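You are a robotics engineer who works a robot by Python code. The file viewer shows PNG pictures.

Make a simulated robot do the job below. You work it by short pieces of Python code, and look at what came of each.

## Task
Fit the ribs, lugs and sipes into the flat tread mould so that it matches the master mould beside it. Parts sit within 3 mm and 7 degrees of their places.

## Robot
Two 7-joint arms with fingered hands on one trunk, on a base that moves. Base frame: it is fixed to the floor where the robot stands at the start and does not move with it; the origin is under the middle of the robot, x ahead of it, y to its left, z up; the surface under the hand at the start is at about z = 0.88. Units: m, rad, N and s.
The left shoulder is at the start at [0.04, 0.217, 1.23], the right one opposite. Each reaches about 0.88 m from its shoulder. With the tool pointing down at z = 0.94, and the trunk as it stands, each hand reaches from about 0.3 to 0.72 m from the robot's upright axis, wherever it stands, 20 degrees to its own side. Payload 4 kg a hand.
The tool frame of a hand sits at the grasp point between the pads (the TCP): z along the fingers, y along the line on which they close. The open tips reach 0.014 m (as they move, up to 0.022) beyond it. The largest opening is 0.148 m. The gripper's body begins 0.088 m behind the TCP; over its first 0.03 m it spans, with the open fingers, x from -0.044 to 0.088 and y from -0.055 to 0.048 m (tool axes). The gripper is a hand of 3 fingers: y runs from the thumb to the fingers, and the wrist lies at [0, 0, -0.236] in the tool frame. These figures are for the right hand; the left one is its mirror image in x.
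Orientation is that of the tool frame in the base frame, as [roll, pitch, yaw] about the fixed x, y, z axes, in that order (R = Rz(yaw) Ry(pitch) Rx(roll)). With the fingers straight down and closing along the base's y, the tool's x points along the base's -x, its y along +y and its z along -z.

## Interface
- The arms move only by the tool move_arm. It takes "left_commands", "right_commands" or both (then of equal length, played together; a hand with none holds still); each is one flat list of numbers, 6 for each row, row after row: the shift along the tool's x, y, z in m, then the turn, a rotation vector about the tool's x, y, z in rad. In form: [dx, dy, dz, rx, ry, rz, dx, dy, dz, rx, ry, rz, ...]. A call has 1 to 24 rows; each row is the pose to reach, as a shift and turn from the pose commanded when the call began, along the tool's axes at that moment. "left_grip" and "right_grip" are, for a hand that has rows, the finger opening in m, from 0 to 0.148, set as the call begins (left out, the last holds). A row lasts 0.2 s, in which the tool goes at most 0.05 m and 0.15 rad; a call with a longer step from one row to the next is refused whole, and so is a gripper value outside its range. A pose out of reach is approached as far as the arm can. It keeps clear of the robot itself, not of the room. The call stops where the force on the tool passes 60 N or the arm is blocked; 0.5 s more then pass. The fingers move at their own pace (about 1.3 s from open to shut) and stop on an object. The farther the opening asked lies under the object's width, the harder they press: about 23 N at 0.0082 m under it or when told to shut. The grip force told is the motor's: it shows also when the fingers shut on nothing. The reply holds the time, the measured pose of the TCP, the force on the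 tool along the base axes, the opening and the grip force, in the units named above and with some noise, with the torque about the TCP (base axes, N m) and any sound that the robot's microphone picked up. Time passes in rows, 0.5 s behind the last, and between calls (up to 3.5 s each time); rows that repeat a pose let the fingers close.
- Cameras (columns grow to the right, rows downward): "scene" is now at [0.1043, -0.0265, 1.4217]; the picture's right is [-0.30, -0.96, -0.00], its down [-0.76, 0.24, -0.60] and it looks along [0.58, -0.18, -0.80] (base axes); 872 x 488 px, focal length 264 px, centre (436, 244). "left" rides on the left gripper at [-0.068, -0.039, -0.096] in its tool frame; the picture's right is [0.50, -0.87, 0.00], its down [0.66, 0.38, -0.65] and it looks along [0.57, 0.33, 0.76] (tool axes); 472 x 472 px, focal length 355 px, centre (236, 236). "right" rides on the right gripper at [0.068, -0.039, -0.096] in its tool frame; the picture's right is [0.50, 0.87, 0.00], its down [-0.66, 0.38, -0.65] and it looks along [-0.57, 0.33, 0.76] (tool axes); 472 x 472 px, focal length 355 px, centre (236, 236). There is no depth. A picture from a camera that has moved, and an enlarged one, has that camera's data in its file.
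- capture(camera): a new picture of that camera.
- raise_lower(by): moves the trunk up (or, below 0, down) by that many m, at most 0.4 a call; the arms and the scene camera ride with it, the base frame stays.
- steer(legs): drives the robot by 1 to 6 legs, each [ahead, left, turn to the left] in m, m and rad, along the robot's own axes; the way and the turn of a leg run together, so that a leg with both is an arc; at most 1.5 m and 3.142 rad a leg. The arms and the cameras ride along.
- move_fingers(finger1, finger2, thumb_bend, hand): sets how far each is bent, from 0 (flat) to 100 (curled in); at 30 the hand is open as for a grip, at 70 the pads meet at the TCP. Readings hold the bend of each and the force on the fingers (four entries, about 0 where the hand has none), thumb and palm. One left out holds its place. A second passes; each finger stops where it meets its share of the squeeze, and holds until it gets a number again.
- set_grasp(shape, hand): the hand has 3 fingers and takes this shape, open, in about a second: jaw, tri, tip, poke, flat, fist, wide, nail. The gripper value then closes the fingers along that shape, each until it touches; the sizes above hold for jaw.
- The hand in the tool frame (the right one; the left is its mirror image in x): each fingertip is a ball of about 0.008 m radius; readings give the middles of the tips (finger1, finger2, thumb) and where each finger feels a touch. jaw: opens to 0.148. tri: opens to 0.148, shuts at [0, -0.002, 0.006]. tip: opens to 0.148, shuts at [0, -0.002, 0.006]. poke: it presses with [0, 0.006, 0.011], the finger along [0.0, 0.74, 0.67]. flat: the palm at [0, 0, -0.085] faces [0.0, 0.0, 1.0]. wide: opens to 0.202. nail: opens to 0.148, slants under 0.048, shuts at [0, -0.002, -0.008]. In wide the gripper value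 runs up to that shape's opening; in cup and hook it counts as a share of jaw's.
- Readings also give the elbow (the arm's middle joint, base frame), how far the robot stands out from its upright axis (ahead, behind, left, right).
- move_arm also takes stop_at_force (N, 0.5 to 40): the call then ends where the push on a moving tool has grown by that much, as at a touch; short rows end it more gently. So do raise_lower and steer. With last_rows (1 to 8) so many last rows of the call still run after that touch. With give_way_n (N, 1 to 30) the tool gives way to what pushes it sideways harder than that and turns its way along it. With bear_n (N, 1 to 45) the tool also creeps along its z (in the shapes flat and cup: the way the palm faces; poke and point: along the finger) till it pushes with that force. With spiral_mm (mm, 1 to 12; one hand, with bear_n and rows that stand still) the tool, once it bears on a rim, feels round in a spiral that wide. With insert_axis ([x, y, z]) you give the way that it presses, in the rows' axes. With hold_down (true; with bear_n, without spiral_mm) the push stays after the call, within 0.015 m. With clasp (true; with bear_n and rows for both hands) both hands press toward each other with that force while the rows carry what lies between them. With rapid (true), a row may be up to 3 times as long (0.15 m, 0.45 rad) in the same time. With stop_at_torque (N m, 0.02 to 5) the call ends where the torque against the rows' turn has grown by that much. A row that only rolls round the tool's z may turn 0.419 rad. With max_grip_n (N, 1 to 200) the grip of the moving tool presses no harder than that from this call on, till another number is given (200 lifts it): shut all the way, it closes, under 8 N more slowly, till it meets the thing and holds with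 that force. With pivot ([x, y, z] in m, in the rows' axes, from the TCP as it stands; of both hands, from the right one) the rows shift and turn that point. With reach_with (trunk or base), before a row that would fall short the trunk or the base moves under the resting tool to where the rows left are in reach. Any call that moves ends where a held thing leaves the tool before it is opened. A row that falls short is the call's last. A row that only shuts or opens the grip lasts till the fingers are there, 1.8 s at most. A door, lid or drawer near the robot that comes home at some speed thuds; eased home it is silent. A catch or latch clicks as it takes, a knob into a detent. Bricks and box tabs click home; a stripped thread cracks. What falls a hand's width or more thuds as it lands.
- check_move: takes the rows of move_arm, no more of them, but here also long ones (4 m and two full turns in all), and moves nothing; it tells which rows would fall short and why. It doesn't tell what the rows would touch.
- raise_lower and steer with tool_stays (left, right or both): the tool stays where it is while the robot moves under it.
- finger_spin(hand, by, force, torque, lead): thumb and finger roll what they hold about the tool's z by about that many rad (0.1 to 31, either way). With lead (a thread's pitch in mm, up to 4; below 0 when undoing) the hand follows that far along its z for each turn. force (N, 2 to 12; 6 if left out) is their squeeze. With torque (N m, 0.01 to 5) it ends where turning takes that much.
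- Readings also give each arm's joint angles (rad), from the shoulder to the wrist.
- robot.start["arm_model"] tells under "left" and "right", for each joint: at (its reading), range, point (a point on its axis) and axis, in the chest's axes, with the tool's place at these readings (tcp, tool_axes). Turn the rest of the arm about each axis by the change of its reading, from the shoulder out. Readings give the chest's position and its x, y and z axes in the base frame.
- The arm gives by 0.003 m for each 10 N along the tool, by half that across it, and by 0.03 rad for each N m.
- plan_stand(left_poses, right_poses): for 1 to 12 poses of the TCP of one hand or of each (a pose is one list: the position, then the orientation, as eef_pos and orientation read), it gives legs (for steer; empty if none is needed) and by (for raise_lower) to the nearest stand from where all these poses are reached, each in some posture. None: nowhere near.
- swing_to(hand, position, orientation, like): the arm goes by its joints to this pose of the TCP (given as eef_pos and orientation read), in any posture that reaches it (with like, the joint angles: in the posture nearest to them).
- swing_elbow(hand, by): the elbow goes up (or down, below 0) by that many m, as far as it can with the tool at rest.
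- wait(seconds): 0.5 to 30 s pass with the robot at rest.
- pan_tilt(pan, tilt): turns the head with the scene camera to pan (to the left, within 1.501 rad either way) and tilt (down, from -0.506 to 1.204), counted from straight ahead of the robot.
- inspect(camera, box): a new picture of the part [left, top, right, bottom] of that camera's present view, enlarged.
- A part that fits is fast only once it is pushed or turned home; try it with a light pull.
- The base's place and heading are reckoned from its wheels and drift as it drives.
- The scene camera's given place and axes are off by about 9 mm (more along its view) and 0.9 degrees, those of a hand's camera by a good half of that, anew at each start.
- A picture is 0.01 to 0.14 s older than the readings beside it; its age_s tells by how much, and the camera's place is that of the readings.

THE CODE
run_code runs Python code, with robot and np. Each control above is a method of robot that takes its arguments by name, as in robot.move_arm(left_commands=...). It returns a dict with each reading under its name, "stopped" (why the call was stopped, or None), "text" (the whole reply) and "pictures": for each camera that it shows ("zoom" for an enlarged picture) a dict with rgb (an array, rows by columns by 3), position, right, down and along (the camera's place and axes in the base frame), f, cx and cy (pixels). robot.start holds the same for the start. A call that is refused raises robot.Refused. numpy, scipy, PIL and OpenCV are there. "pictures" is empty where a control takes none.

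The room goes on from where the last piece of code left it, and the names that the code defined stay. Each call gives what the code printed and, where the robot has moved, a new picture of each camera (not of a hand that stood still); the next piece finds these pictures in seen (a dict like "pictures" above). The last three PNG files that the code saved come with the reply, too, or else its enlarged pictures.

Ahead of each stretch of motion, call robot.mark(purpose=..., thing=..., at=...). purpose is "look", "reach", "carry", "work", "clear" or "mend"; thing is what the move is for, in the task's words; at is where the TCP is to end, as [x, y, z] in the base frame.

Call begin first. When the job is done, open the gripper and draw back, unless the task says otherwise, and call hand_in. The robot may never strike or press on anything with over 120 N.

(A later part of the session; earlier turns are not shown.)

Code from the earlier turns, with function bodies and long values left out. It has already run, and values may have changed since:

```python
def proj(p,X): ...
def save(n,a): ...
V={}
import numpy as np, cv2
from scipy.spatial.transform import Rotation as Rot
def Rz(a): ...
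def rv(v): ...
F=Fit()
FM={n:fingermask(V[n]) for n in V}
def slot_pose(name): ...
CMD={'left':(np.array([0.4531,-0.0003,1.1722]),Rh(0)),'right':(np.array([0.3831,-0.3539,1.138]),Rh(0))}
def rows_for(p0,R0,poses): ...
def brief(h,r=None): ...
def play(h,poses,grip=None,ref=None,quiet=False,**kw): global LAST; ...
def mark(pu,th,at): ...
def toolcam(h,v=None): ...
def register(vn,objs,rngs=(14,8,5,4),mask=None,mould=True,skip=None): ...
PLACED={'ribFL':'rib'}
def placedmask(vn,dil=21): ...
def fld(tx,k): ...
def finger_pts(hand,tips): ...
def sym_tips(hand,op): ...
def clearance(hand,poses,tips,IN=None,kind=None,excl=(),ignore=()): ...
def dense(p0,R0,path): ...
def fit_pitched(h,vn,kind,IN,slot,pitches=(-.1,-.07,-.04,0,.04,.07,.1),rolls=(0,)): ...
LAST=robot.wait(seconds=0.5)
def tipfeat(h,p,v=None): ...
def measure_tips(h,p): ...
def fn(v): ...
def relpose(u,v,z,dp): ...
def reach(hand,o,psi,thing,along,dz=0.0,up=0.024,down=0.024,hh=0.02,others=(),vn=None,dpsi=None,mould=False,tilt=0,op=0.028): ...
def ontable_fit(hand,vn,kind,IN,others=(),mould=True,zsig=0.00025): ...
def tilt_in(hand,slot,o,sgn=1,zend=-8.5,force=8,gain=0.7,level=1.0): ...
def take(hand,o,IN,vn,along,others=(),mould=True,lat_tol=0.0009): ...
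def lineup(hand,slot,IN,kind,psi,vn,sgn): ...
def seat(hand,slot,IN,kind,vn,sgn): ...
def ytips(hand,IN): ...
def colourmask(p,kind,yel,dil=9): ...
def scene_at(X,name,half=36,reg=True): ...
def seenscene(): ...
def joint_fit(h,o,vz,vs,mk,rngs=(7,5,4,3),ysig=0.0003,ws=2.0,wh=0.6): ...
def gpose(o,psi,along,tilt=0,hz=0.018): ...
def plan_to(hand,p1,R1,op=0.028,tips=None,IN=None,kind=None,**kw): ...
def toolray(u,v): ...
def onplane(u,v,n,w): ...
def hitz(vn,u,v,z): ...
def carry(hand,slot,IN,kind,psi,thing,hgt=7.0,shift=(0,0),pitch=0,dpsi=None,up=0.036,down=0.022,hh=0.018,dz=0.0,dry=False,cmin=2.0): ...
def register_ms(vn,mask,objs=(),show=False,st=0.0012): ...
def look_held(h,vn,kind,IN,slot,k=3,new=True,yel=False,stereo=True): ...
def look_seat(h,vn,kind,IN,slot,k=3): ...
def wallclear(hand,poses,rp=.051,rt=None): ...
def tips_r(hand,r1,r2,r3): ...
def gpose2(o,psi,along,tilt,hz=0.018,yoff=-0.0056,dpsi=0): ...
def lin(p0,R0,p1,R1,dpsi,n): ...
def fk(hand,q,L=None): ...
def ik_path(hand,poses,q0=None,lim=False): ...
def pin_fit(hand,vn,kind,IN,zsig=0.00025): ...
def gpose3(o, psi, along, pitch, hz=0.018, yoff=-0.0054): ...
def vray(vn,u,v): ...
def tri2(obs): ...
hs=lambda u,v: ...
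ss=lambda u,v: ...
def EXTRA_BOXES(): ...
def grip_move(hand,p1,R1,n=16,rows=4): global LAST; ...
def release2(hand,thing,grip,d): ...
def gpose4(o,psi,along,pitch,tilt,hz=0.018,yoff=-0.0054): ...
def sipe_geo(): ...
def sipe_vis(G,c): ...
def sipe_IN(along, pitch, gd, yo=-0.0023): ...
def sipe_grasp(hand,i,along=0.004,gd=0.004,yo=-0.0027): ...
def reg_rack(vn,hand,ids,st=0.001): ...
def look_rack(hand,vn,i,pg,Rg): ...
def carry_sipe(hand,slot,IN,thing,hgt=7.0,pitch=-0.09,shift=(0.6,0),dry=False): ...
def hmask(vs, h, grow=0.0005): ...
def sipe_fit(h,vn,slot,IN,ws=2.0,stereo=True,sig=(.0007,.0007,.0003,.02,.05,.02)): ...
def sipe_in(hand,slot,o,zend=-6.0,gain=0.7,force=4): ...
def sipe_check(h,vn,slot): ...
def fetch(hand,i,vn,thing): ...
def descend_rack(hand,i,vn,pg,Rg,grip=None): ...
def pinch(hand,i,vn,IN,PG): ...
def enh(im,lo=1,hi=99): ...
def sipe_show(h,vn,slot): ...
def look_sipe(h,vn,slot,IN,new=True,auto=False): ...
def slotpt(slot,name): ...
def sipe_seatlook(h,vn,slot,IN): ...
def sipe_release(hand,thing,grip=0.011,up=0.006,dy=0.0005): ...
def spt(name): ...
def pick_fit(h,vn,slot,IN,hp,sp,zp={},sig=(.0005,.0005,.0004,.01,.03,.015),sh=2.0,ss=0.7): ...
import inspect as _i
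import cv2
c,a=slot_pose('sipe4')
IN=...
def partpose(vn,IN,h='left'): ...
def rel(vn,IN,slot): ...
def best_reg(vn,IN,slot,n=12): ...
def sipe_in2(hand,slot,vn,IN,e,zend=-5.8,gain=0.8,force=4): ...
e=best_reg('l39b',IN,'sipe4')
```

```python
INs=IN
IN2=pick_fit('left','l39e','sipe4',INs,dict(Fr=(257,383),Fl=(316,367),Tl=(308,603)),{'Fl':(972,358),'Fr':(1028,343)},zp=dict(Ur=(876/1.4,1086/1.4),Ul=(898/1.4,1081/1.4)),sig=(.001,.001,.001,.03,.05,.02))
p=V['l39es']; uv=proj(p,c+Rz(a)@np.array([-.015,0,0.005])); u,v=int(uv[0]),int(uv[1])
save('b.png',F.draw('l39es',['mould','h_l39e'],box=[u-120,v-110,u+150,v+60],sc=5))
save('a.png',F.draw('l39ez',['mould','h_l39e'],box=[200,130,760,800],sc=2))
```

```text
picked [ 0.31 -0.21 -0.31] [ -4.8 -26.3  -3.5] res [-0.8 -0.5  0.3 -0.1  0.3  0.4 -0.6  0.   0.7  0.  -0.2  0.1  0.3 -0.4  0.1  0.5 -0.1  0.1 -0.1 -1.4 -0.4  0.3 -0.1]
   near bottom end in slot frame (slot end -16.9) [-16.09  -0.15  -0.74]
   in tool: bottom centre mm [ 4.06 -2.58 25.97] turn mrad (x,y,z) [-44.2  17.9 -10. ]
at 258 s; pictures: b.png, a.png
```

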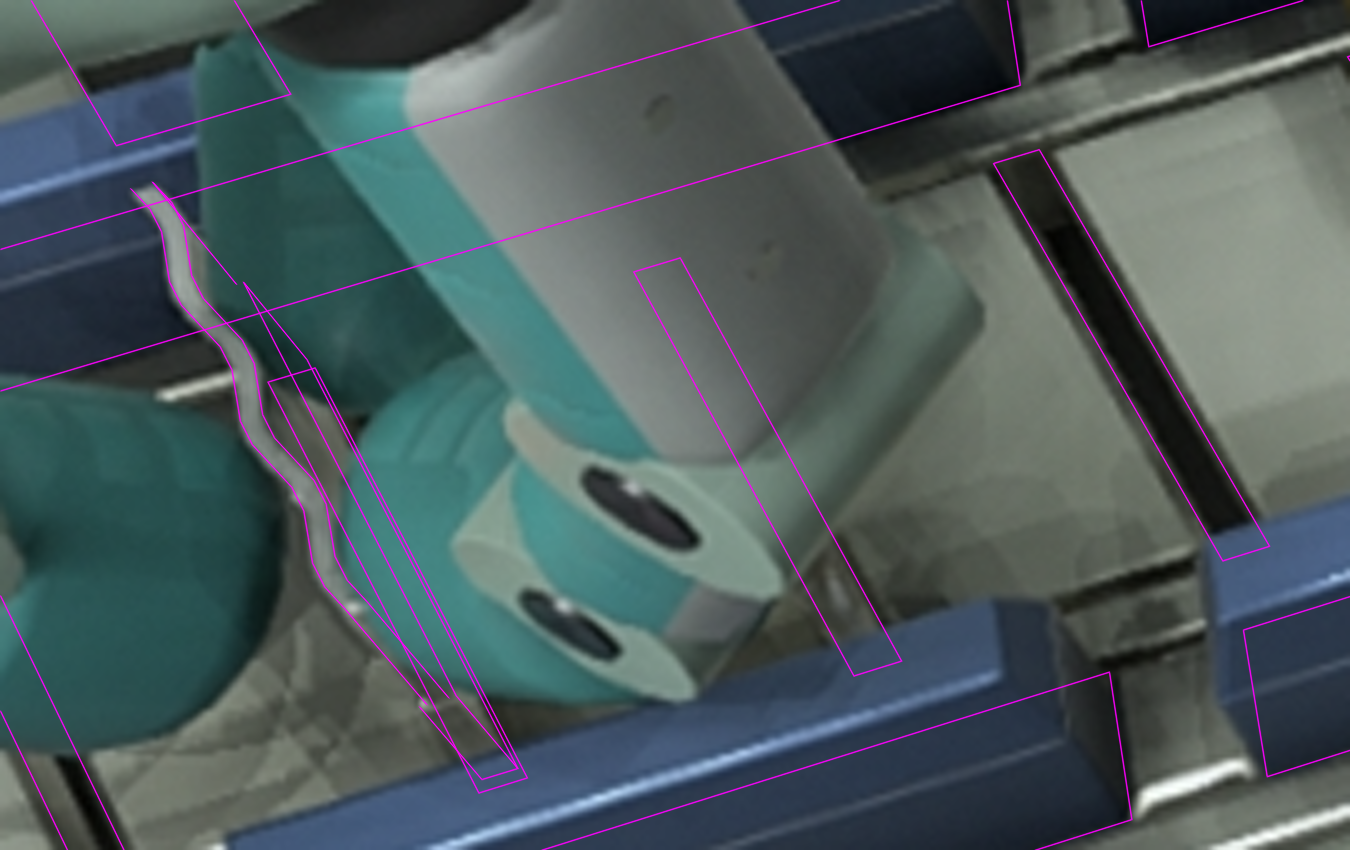

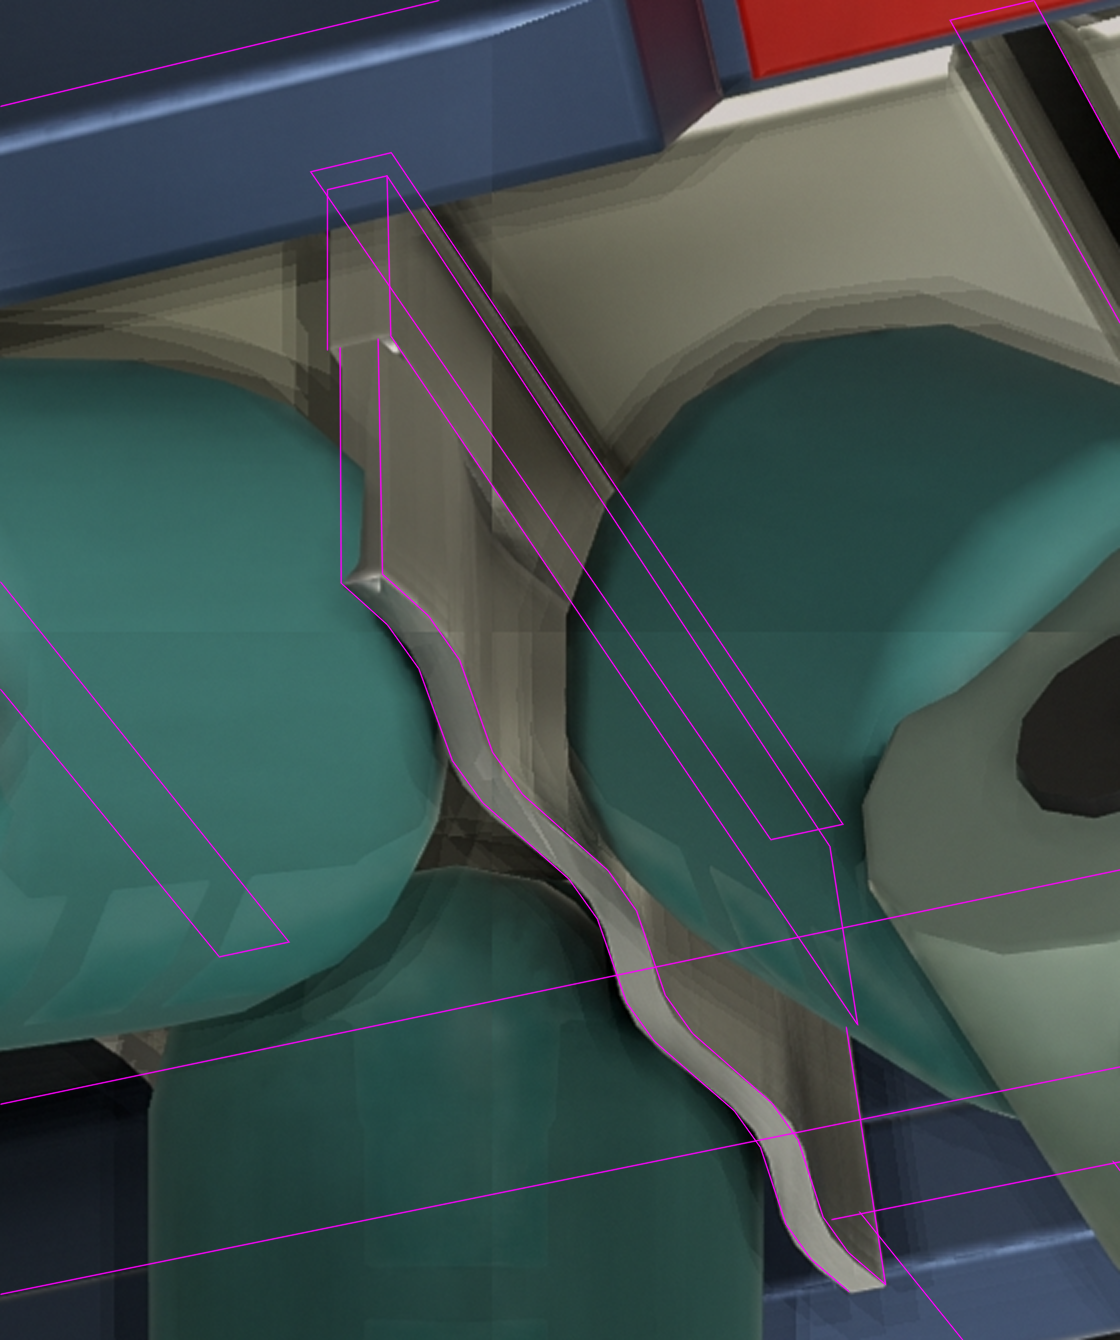

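```python
PLACED.pop('sipe4',None)
p0,R0=CMD['left']
mark('mend','silver sipe',p0-[0,0,.007])
play('left',[(p0,R0)],grip=0.0,ref=CMD['left'],max_grip_n=14)
print(LAST['left_fingertips'],LAST['left_finger forces'])
IN=look_sipe('left','l39f','sipe4',INs)
print(best_reg('l39f',IN,'sipe4'))
```

```text
t 258.9 left p [ 0.4549 -0.1308  0.928 ] psi -161.18 z-axis [-0.0005  0.0417] F [-0.5, 0.1, -0.3] T [-0.01, 0.02, 0.03] w 0.0056 g 14.3 stop None
   >> left joints allow a turn about the tool's z of: [6.109, -0.524]
   err mm [-1.64  0.1  -1.14] mrad [ 1.5 -4.5  1. ] rows 1
[[-0.006, 0.0035, 0.0054], [0.0065, 0.0039, 0.0044], [0.0002, -0.0097, 0.0052]] [0.0, 0.0, 0.0, 0.0, 10.2, 0.1]
   reg (102, 0.83, 1.1) [-0.2  -0.79  0.26  0.68 -0.93  0.36]
   true - cmd mm [-1.77 -0.7  -0.04] mrad [ 1.1 -5.   1.2]
   as before [-1.76 -0.74 -0.21] [ 1.8 -4.4 -4.1] scene reg (57, 0.68, 0.84)
   reg (135, 0.74, 0.94) [ 0.83 -0.53 -0.91]
   reg (133, 0.76, 0.93) [ 0.84 -0.53 -0.92]
   reg (139, 0.76, 1.13) [ 0.57 -1.14 -0.92]
[ 0.83 -0.53 -0.91]
at 259 s; pictures: scene, left, a.png
```

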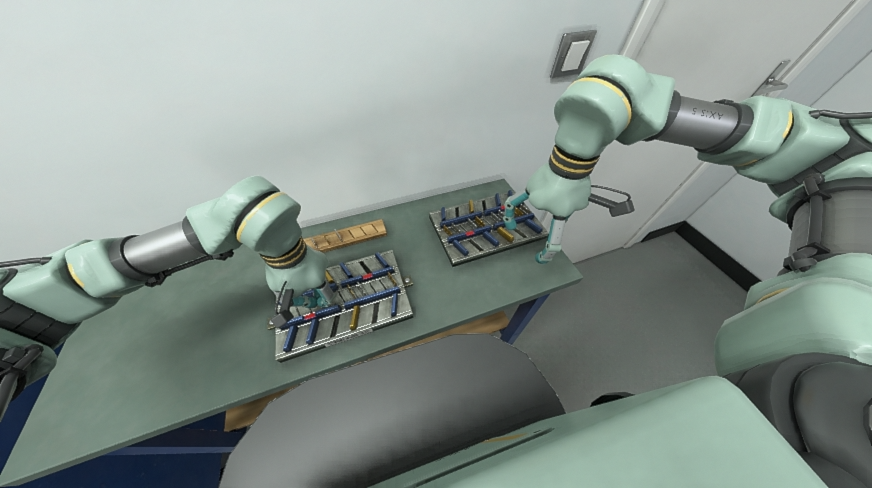

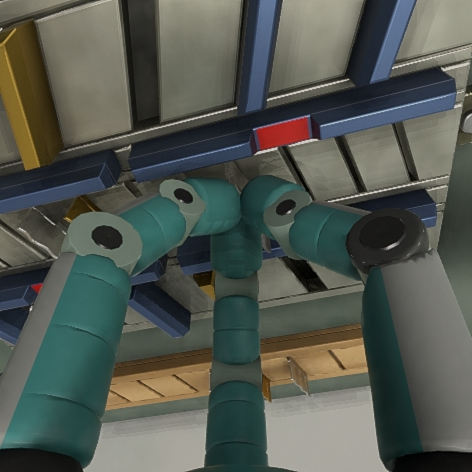

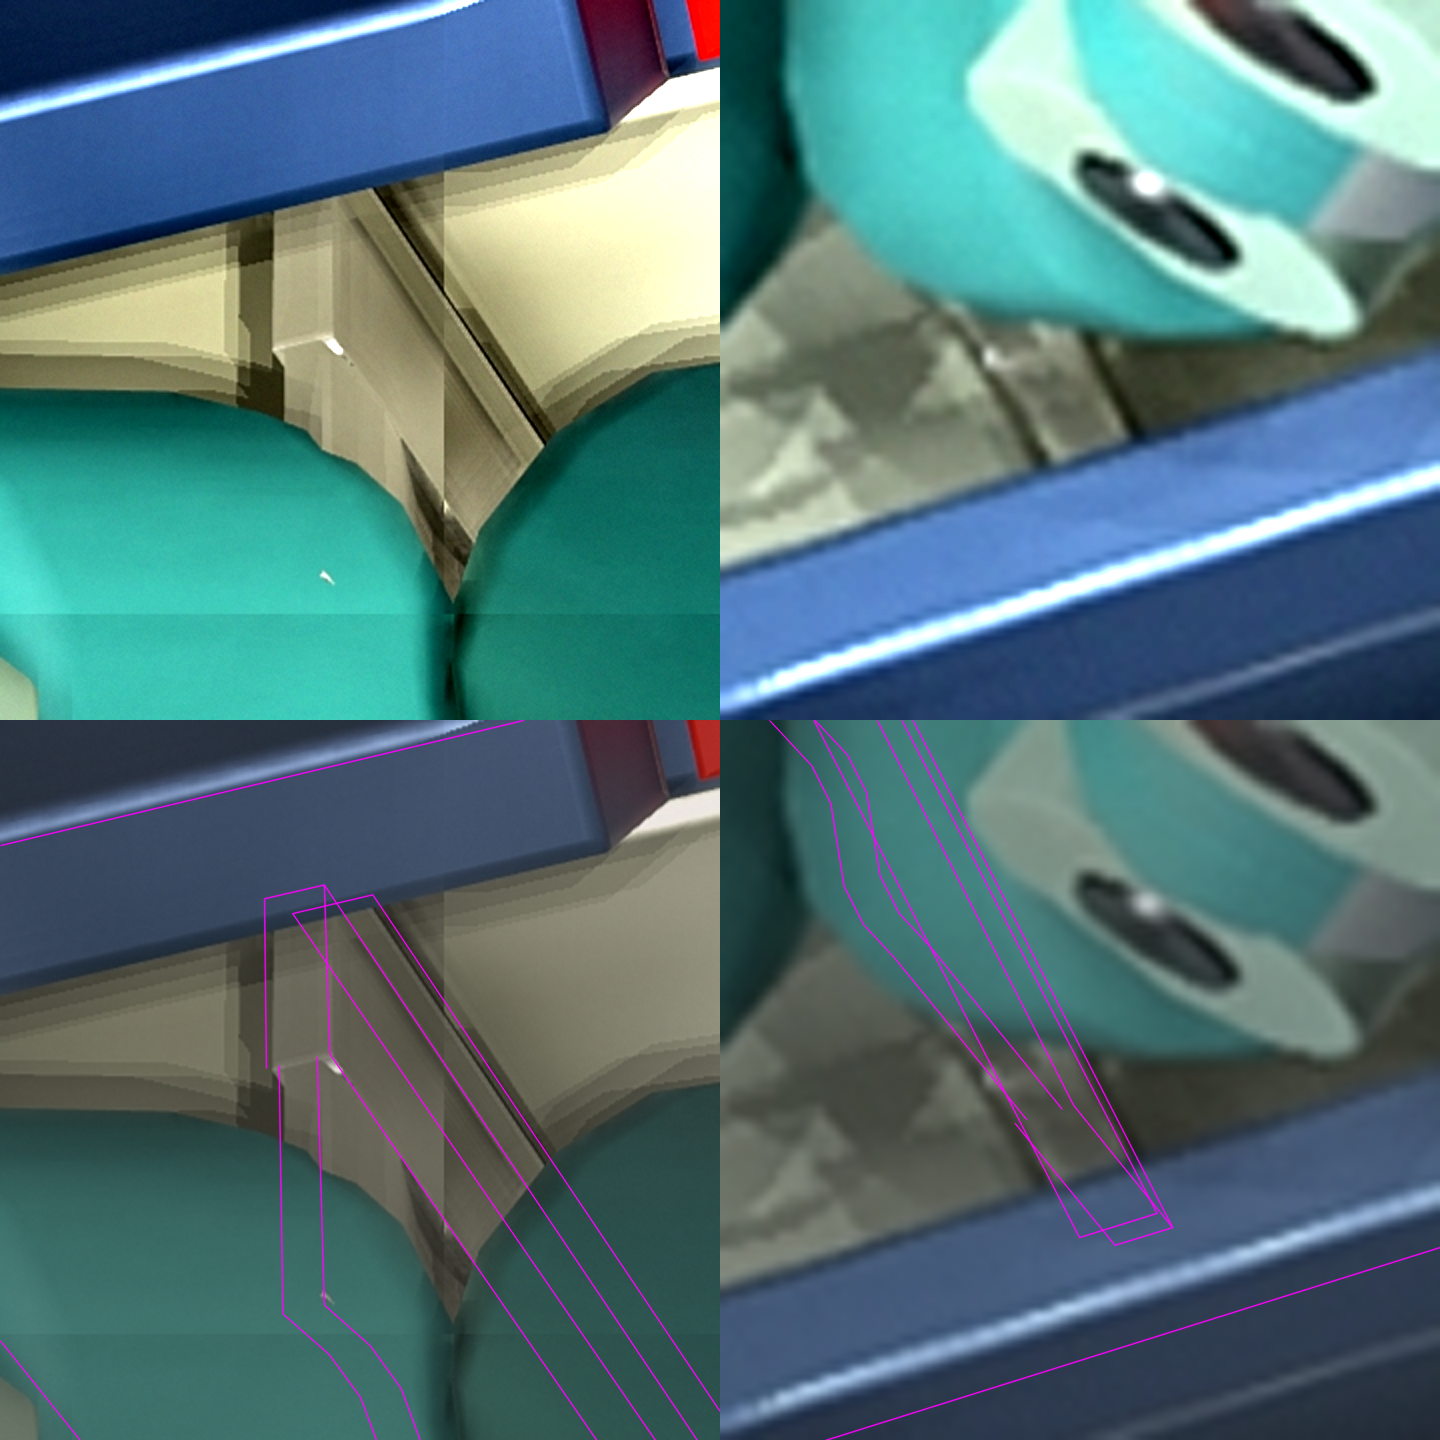

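```python
print(CMD['left'][0]); 
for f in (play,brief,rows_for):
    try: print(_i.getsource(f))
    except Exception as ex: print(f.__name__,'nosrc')
for vn in ('l39b','l39c','l39e','l39f'):
    print(vn, V[vn]['tcp'][0], best_reg(vn,INs,'sipe4',n=16))
```

```text
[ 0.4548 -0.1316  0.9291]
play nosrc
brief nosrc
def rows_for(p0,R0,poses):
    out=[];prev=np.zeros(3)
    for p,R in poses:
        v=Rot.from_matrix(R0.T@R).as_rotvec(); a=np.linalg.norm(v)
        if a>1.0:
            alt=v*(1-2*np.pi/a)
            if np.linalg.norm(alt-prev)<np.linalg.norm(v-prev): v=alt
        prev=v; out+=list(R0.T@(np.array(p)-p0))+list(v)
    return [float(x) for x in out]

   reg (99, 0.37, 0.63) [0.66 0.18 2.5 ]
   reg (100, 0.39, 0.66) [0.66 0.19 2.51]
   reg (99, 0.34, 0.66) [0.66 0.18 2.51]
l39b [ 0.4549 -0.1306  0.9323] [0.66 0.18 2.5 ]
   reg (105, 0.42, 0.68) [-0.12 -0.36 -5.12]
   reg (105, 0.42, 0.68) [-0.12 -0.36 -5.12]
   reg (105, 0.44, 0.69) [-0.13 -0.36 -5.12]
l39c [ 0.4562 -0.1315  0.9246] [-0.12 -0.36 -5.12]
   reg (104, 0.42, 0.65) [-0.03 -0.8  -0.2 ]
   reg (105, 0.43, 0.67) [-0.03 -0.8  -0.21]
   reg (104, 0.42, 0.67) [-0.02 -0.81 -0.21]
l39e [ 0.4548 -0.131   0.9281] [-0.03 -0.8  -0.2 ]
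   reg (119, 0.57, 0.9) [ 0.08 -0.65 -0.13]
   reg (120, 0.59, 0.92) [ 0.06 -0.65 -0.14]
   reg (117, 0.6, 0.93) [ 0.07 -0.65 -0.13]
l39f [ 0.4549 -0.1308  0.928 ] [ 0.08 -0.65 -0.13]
at 259 s; pictures: none, as the robot has not moved
```

```python
p0,R0=CMD['left']; eu=Rz(a)@np.array([1.,0,0]); el=Rz(a)@np.array([0,1.,0])
poses=[(p0+eu*du/1000+el*dl/1000+[0,0,dz/1000],R0) for du,dl,dz in((-.3,.15,-.6),(-.3,.25,-1.8),(-.2,.3,-3.5),(-.1,.3,-5.2),(-.1,.3,-6.0))]
print(clearance('left',poses[-1:],LAST['left_fingertips']), clearance('left',poses[-1:],sym_tips('left',.014)))
play('left',poses,ref=CMD['left'],stop_at_force=4); CMD['left']=poses[-1]
sipe_seatlook('left','l39g','sipe4',INs); print(best_reg('l39g',INs,'sipe4'))
```

```text
[(('fingers', 'ribNL'), -0.4, 0), (('fingers', 'sipe5'), 0.2, 0), (('fingers', 'ribFL'), 3.0, 0), (('fingers', 'plate'), 5.8, 0)] [(('fingers', 'ribNL'), -4.1, 0), (('fingers', 'sipe5'), -2.0, 0), (('fingers', 'ribFL'), -1.6, 0), (('fingers', 'plate'), 5.3, 0)]
t 260.1 left p [ 0.4549 -0.1301  0.9248] psi -161.18 z-axis [-0.0005  0.0417] F [-1.6, 1.1, 0.0] T [-0.01, 0.03, 0.0] w 0.0057 g 13.4 stop None
   >> left joints allow a turn about the tool's z of: [6.109, -0.524]
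   err mm [0.33 1.25 1.7 ] mrad [ 0.4  0.6 -0.2] rows 5
   reg (104, 0.52, 0.67) [ 0.8  -1.48 -0.35 -0.56  0.25 -0.06]
   if unmoved in hand [-0.22 -0.47 -5.16] [ 1.2 -2.6 -4.9]
   true - cmd mm [1.6  0.54 1.06]
   reg (106, 0.5, 0.66) [-0.26 -0.46 -5.13]
   reg (106, 0.49, 0.66) [-0.26 -0.46 -5.13]
   reg (106, 0.51, 0.71) [-0.28 -0.46 -5.11]
[-0.26 -0.46 -5.13]
at 260 s; pictures: scene, left, a.png
```

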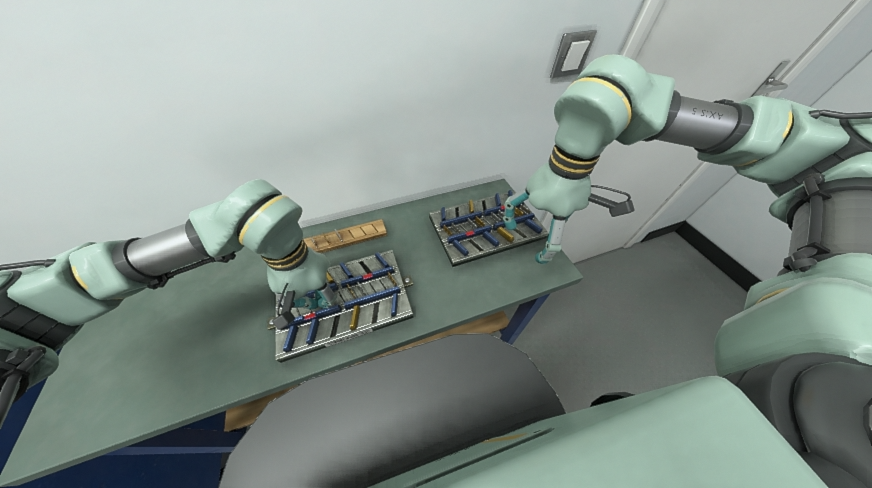

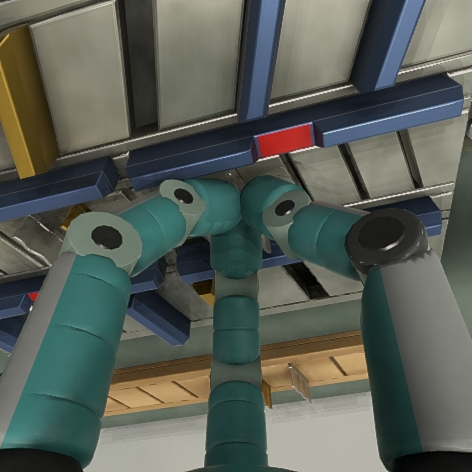

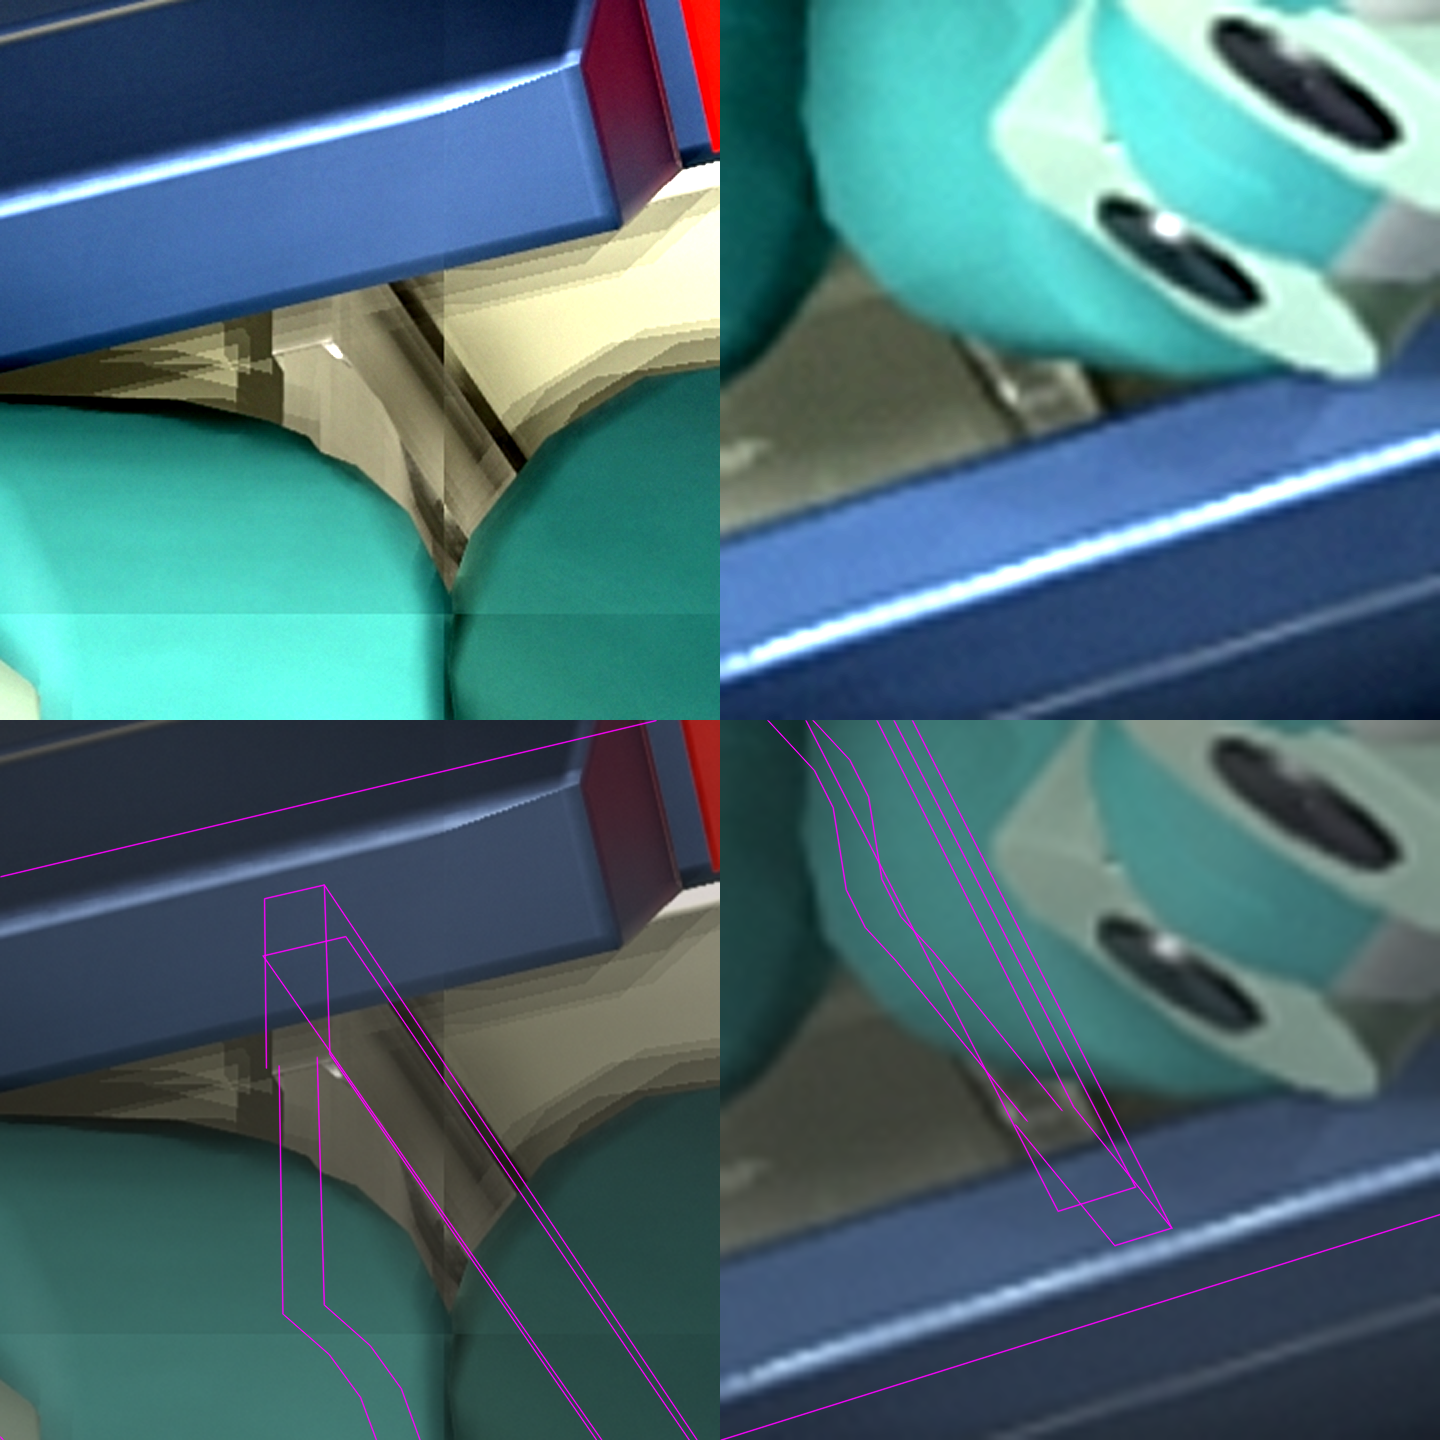

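```python
def toolpose(vn,h='left'):
    R,t=F.cam(V[vn]); Rc,tc=toolcam(h); Rt=R@Rc.T; return t-Rt@tc,Rt
pt,Rt=toolpose('l39g'); print(pt, CMD['left'][0], LAST['left_fingertips'])
print(clearance('left',[(pt,Rt)],LAST['left_fingertips']))
for w in (.0095,.011,.0125,.014):
    print(w,np.round(np.array(sym_tips('left',w))*1000,1).tolist())
    for d in ((0,0,0),(0,0,2),(1,0,2),(1,0,4)):
        print('   ',d,[(c_[0][1],c_[1]) for c_ in clearance('left',[(pt+eu*d[0]/1000+el*d[1]/1000+[0,0,d[2]/1000],Rt)],sym_tips('left',w))])
```

```text
[ 0.4561 -0.1308  0.9242] [ 0.4562 -0.1308  0.9242] [[-0.0061, 0.0042, 0.0045], [0.0065, 0.0039, 0.0044], [0.0002, -0.0097, 0.0052]]
[(('fingers', 'sipe5'), 1.0, 0), (('fingers', 'ribNL'), 2.3, 0), (('fingers', 'ribFL'), 3.0, 0), (('fingers', 'plate'), 7.7, 0)]
0.0095 [[-11.0, 6.4, 5.7], [11.0, 6.4, 5.7], [0.0, -12.8, 6.0]]
    (0, 0, 0) [('ribNL', -1.1), ('sipe5', -1.1), ('ribFL', -0.6), ('plate', 6.5)]
    (0, 0, 2) [('sipe5', 0.0), ('ribNL', 0.2), ('ribFL', 1.0), ('plate', 8.5)]
    (1, 0, 2) [('sipe5', 0.0), ('ribFL', 0.4), ('ribNL', 0.9), ('plate', 8.5)]
    (1, 0, 4) [('sipe5', 1.3), ('ribFL', 2.0), ('ribNL', 2.3), ('plate', 10.5)]
0.011 [[-11.7, 6.8, 5.7], [11.7, 6.8, 5.7], [0.0, -13.5, 6.0]]
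    (0, 0, 0) [('ribNL', -1.4), ('sipe5', -1.3), ('ribFL', -1.0), ('plate', 6.5)]
    (0, 0, 2) [('sipe5', -0.2), ('ribNL', -0.1), ('ribFL', 0.6), ('plate', 8.5)]
    (1, 0, 2) [('sipe5', -0.2), ('ribFL', -0.0), ('ribNL', 0.6), ('plate', 8.5)]
    (1, 0, 4) [('sipe5', 1.0), ('ribFL', 1.6), ('ribNL', 2.0), ('plate', 10.5)]
0.0125 [[-12.3, 7.1, 5.7], [12.3, 7.1, 5.7], [0.0, -14.2, 6.0]]
    (0, 0, 0) [('ribNL', -1.8), ('sipe5', -1.6), ('ribFL', -1.3), ('plate', 6.5)]
    (0, 0, 2) [('sipe5', -0.5), ('ribNL', -0.5), ('ribFL', 0.2), ('plate', 8.5)]
    (1, 0, 2) [('sipe5', -0.5), ('ribFL', -0.4), ('ribNL', 0.2), ('plate', 8.5)]
    (1, 0, 4) [('sipe5', 0.7), ('ribFL', 1.2), ('ribNL', 1.6), ('plate', 10.5)]
0.014 [[-13.0, 7.5, 5.7], [13.0, 7.5, 5.7], [0.0, -15.0, 6.0]]
    (0, 0, 0) [('ribNL', -2.2), ('sipe5', -1.9), ('ribFL', -1.7), ('plate', 6.4)]
    (0, 0, 2) [('ribNL', -0.8), ('sipe5', -0.7), ('ribFL', -0.3), ('plate', 8.4)]
    (1, 0, 2) [('ribFL', -0.8), ('sipe5', -0.8), ('ribNL', -0.1), ('plate', 8.4)]
    (1, 0, 4) [('sipe5', 0.4), ('ribFL', 0.7), ('ribNL', 1.2), ('plate', 10.4)]
at 260 s; pictures: none, as the robot has not moved
```

```python
for k in V:
    if 'tips' in V[k] and not k.endswith('z') and (k.startswith('l37') or k.startswith('l38') or k.startswith('l36') or k.startswith('r40') or k.startswith('r39')or k.startswith('r38')):
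        print(k,np.round(V[k]['tips']*1000,1).tolist())
```

```text
r38h [[15.1, 8.9, 5.7], [-14.8, 8.7, 6.2], [-0.8, -17.7, 5.0]]
r38g [[15.1, 8.9, 5.7], [-14.8, 8.7, 6.2], [-0.8, -17.7, 5.0]]
r39 [[4.9, 4.3, 4.1], [-6.0, 4.3, 5.4], [0.6, -8.8, 5.6]]
r40a [[5.6, 5.1, 4.1], [-6.0, 4.3, 5.4], [0.6, -8.8, 5.6]]
r40b [[5.6, 5.1, 4.1], [-6.0, 4.3, 5.4], [0.6, -8.8, 5.6]]
r40c [[5.6, 5.1, 4.1], [-6.0, 4.3, 5.4], [0.6, -8.8, 5.6]]
r40d [[12.0, 6.4, 6.7], [-11.8, 7.5, 5.8], [-0.3, -13.8, 6.6]]
l36 [[-6.5, 4.8, 4.3], [5.9, 5.0, 4.9], [0.4, -7.5, 6.4]]
l37a [[-5.2, 4.1, 3.7], [6.2, 4.2, 4.0], [0.4, -7.5, 6.4]]
l37b [[-5.2, 4.1, 3.7], [6.2, 4.2, 4.0], [0.4, -7.5, 6.4]]
l37c [[-5.2, 4.1, 3.7], [6.2, 4.2, 4.0], [0.4, -7.5, 6.4]]
l37d [[-5.2, 4.1, 3.7], [6.2, 4.2, 4.0], [-0.1, -9.4, 6.2]]
l37e [[-12.5, 7.4, 5.7], [11.1, 7.0, 6.4], [0.2, -13.6, 5.8]]
l38h [[-15.6, 9.1, 5.9], [16.6, 9.0, 5.9], [-0.2, -18.4, 5.6]]
l38g [[-15.6, 9.1, 5.9], [16.6, 9.0, 5.9], [-0.2, -18.4, 5.6]]
at 260 s; pictures: none, as the robot has not moved
```

```python
p0,R0=CMD['left']; mark('clear','silver sipe',p0+[0,0,.0025])
poses=[(p0+[0,0,.001],R0),(p0+[0,0,.0025],R0)]
play('left',poses,grip=0.0135,ref=CMD['left']); CMD['left']=poses[-1]
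print(LAST['left_fingertips'],LAST['left_finger forces'])
PLACED['sipe4']='sipe'
sipe_check('left','l39h','sipe4')
```

```text
t 261.1 left p [ 0.4556 -0.1317  0.9254] psi -161.18 z-axis [-0.0005  0.0417] F [0.5, -0.1, 0.2] T [-0.01, 0.0, 0.0] w 0.0128 g 0.0 stop None
   >> left joints allow a turn about the tool's z of: [6.109, -0.524]
   err mm [-0.57 -0.89 -1.26] mrad [ 1.5 -1.   0.6] rows 2
[[-0.0092, 0.0064, 0.0038], [0.007, 0.0058, 0.005], [0.0001, -0.0129, 0.0049]] [0.1, 0.0, 0.1, 0.0, 0.1, 0.0]
   reg (99, 1.08, 1.45) [ 0.52 -0.57 -0.2  -0.41  1.69  4.02]
   hand 0.62 [ -0.17  -0.19 -10.48] [ 31.3 -10.3   5.7]
at 261 s; pictures: scene, left, a.png
```

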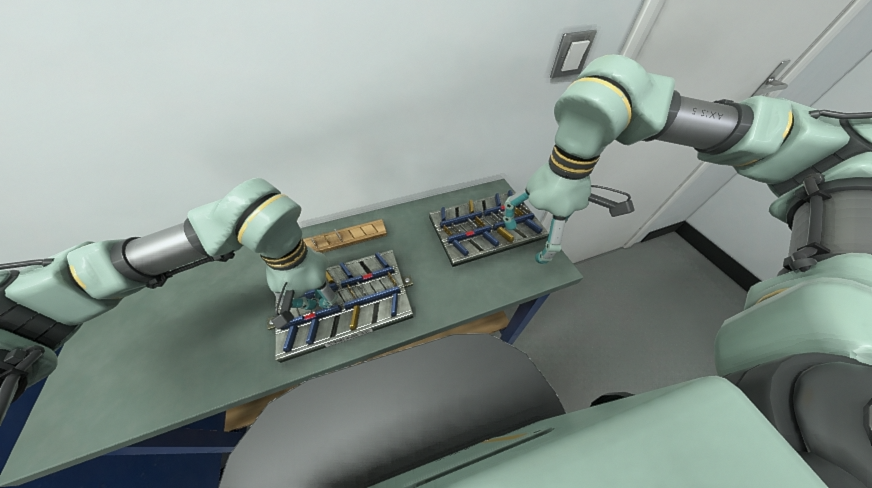

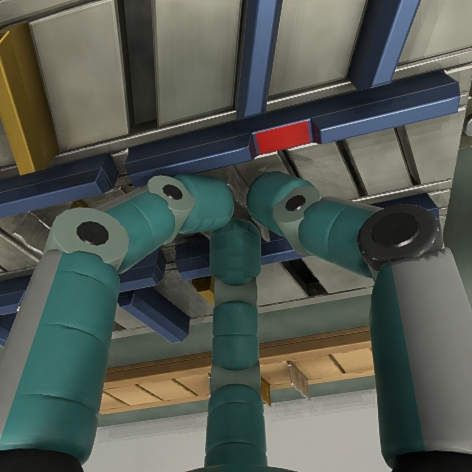

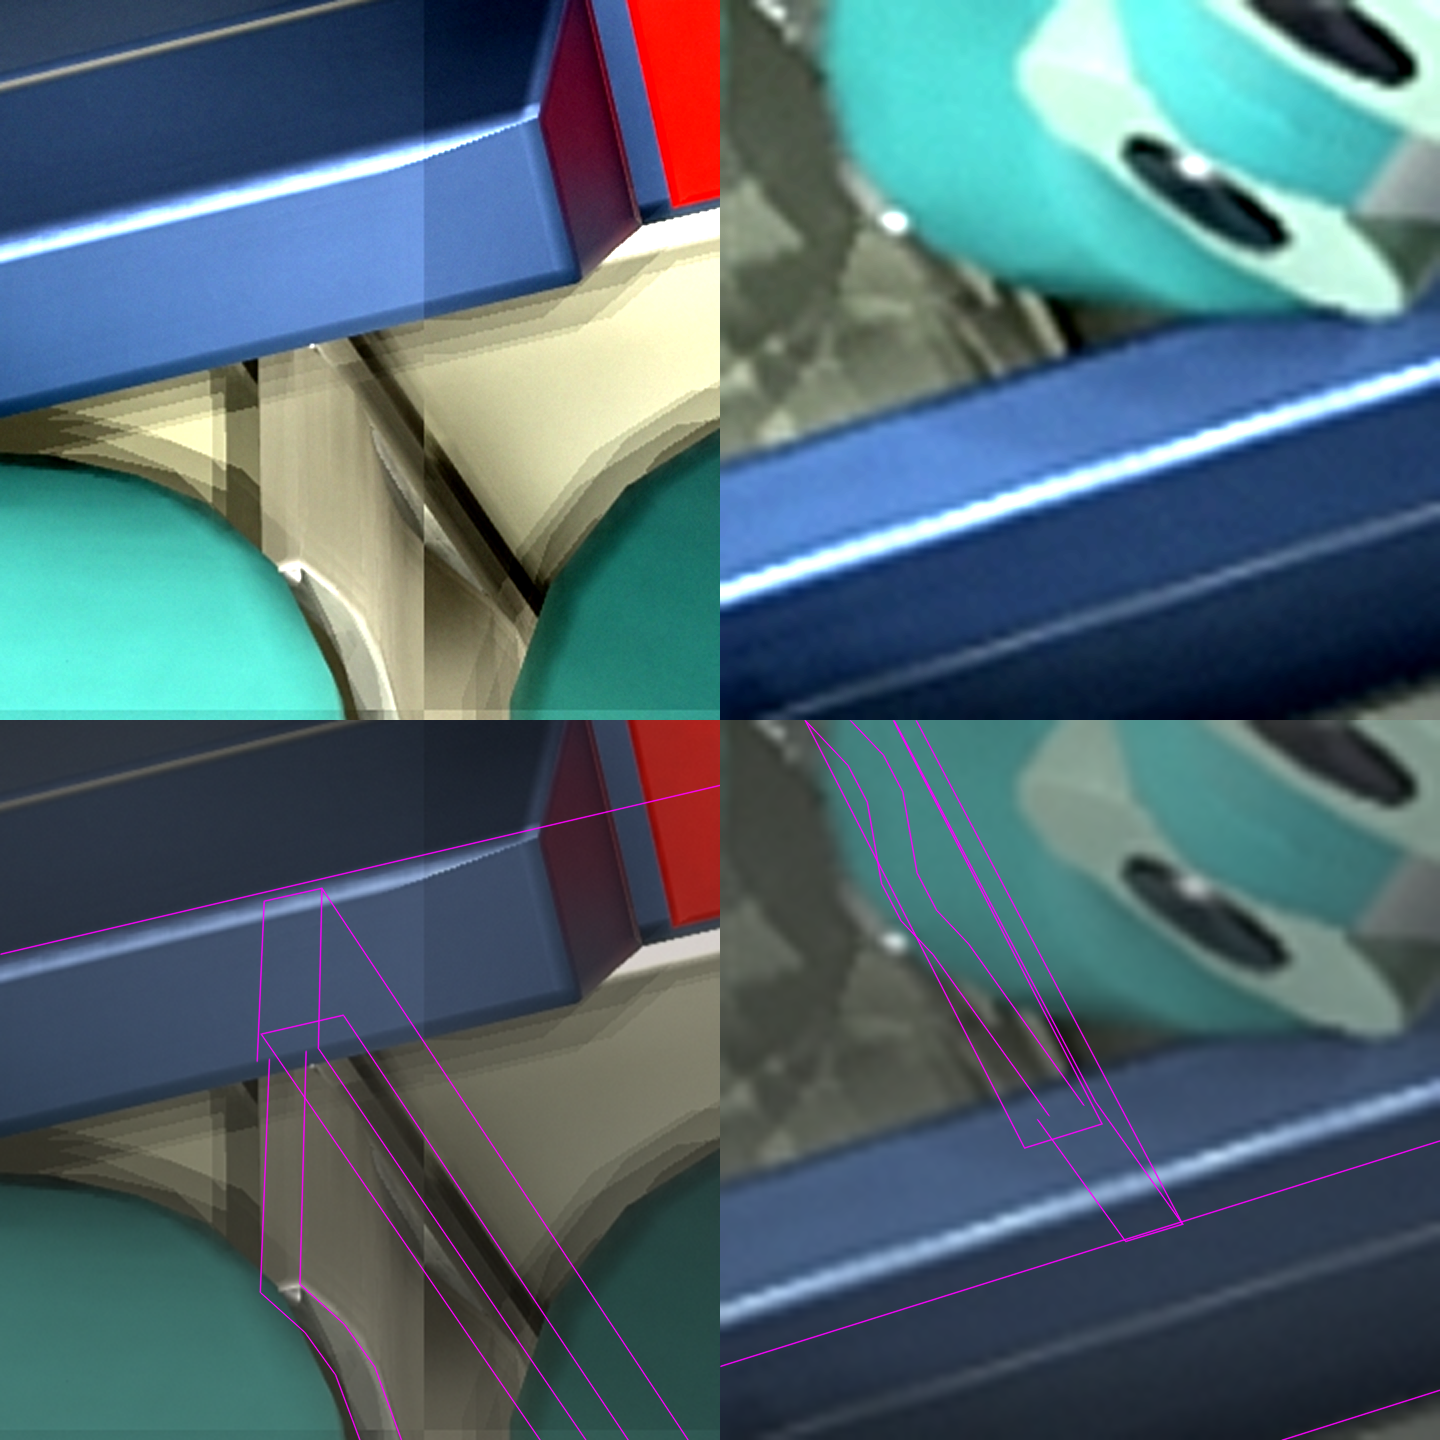

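```python
p0,R0=CMD['left']; mark('clear','silver sipe',p0+[0,0,.007])
poses=[(p0+[0,0,.003],R0),(p0+[0,0,.007],R0)]
play('left',poses,ref=CMD['left'],quiet=True); CMD['left']=poses[-1]
sipe_check('left','l39i','sipe4'); import shutil; shutil.copy('a.png','c.png')
IN,PG=fetch('left',3,'l40','silver sipe')
```

```text
reg (102, 1.25, 1.34) [-0.09 -0.51 -0.72  0.13  0.92  3.74]
   hand 0.67 [ -0.3   -0.35 -10.  ] [ 18.8 -19.1   6.7]
rows 9 clear [(('fingers', 'sipe5'), 4.4, 0), (('fingers', 'ribNL'), 5.2, 0), (('fingers', 'ribFL'), 6.1, 0), (('fingers', 'rs3'), 7.1, 35)] wall (30.3, 'f2', 31, 36)
   z [np.float64(0.948), np.float64(0.954), np.float64(0.954), np.float64(0.953), np.float64(0.951), np.float64(0.948), np.float64(0.944), np.float64(0.937), np.float64(0.928)]
   every row is in reach
t 264.5 left p [ 0.6316 -0.1208  0.9294] psi -160.86 z-axis [ 0.0015 -0.0043] F [-0.2, -0.4, -0.2] T [0.01, -0.01, 0.02] w 0.02 g 0.0 stop None
   >> left joints allow a turn about the tool's z of: [5.411, -1.047]
   err mm [-0.04 -0.06  1.5 ] mrad [-4.3 -1.5 -3. ] rows 9
reg 99 0.49 [ 0.25 -0.05 -0.49  0.05  0.34  0.36]
   in tool: bottom centre mm [ 3.11 -2.35 42.62] turn mrad (x,y,z) [ 5.2  0.3 -1.9]
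   off target mm [  0.4   -0.27 -16.83] mrad [-5.2 -0.3  1.9]
t 265.6 left p [ 0.6302 -0.1204  0.9122] psi -160.86 z-axis [ 0.0015 -0.0043] F [0.3, -0.1, 0.1] T [0.02, -0.04, 0.0] w 0.02 g 0.1 stop None
   >> left joints allow a turn about the tool's z of: [5.411, -1.047]
   err mm [-1.44  0.34  0.3 ] mrad [-4.3 -1.5 -3. ] rows 3
reg 145 0.41 [ 0.5  -0.6  -0.68  0.1   0.65  0.97]
   in tool: bottom centre mm [ 4.53 -2.94 25.43] turn mrad (x,y,z) [ 3.9  0.7 -1.1]
   off target mm [-1.02  0.43  0.36] mrad [-3.9 -0.7  1.1]
at 266 s; pictures: scene, left, c.png, a.png
```

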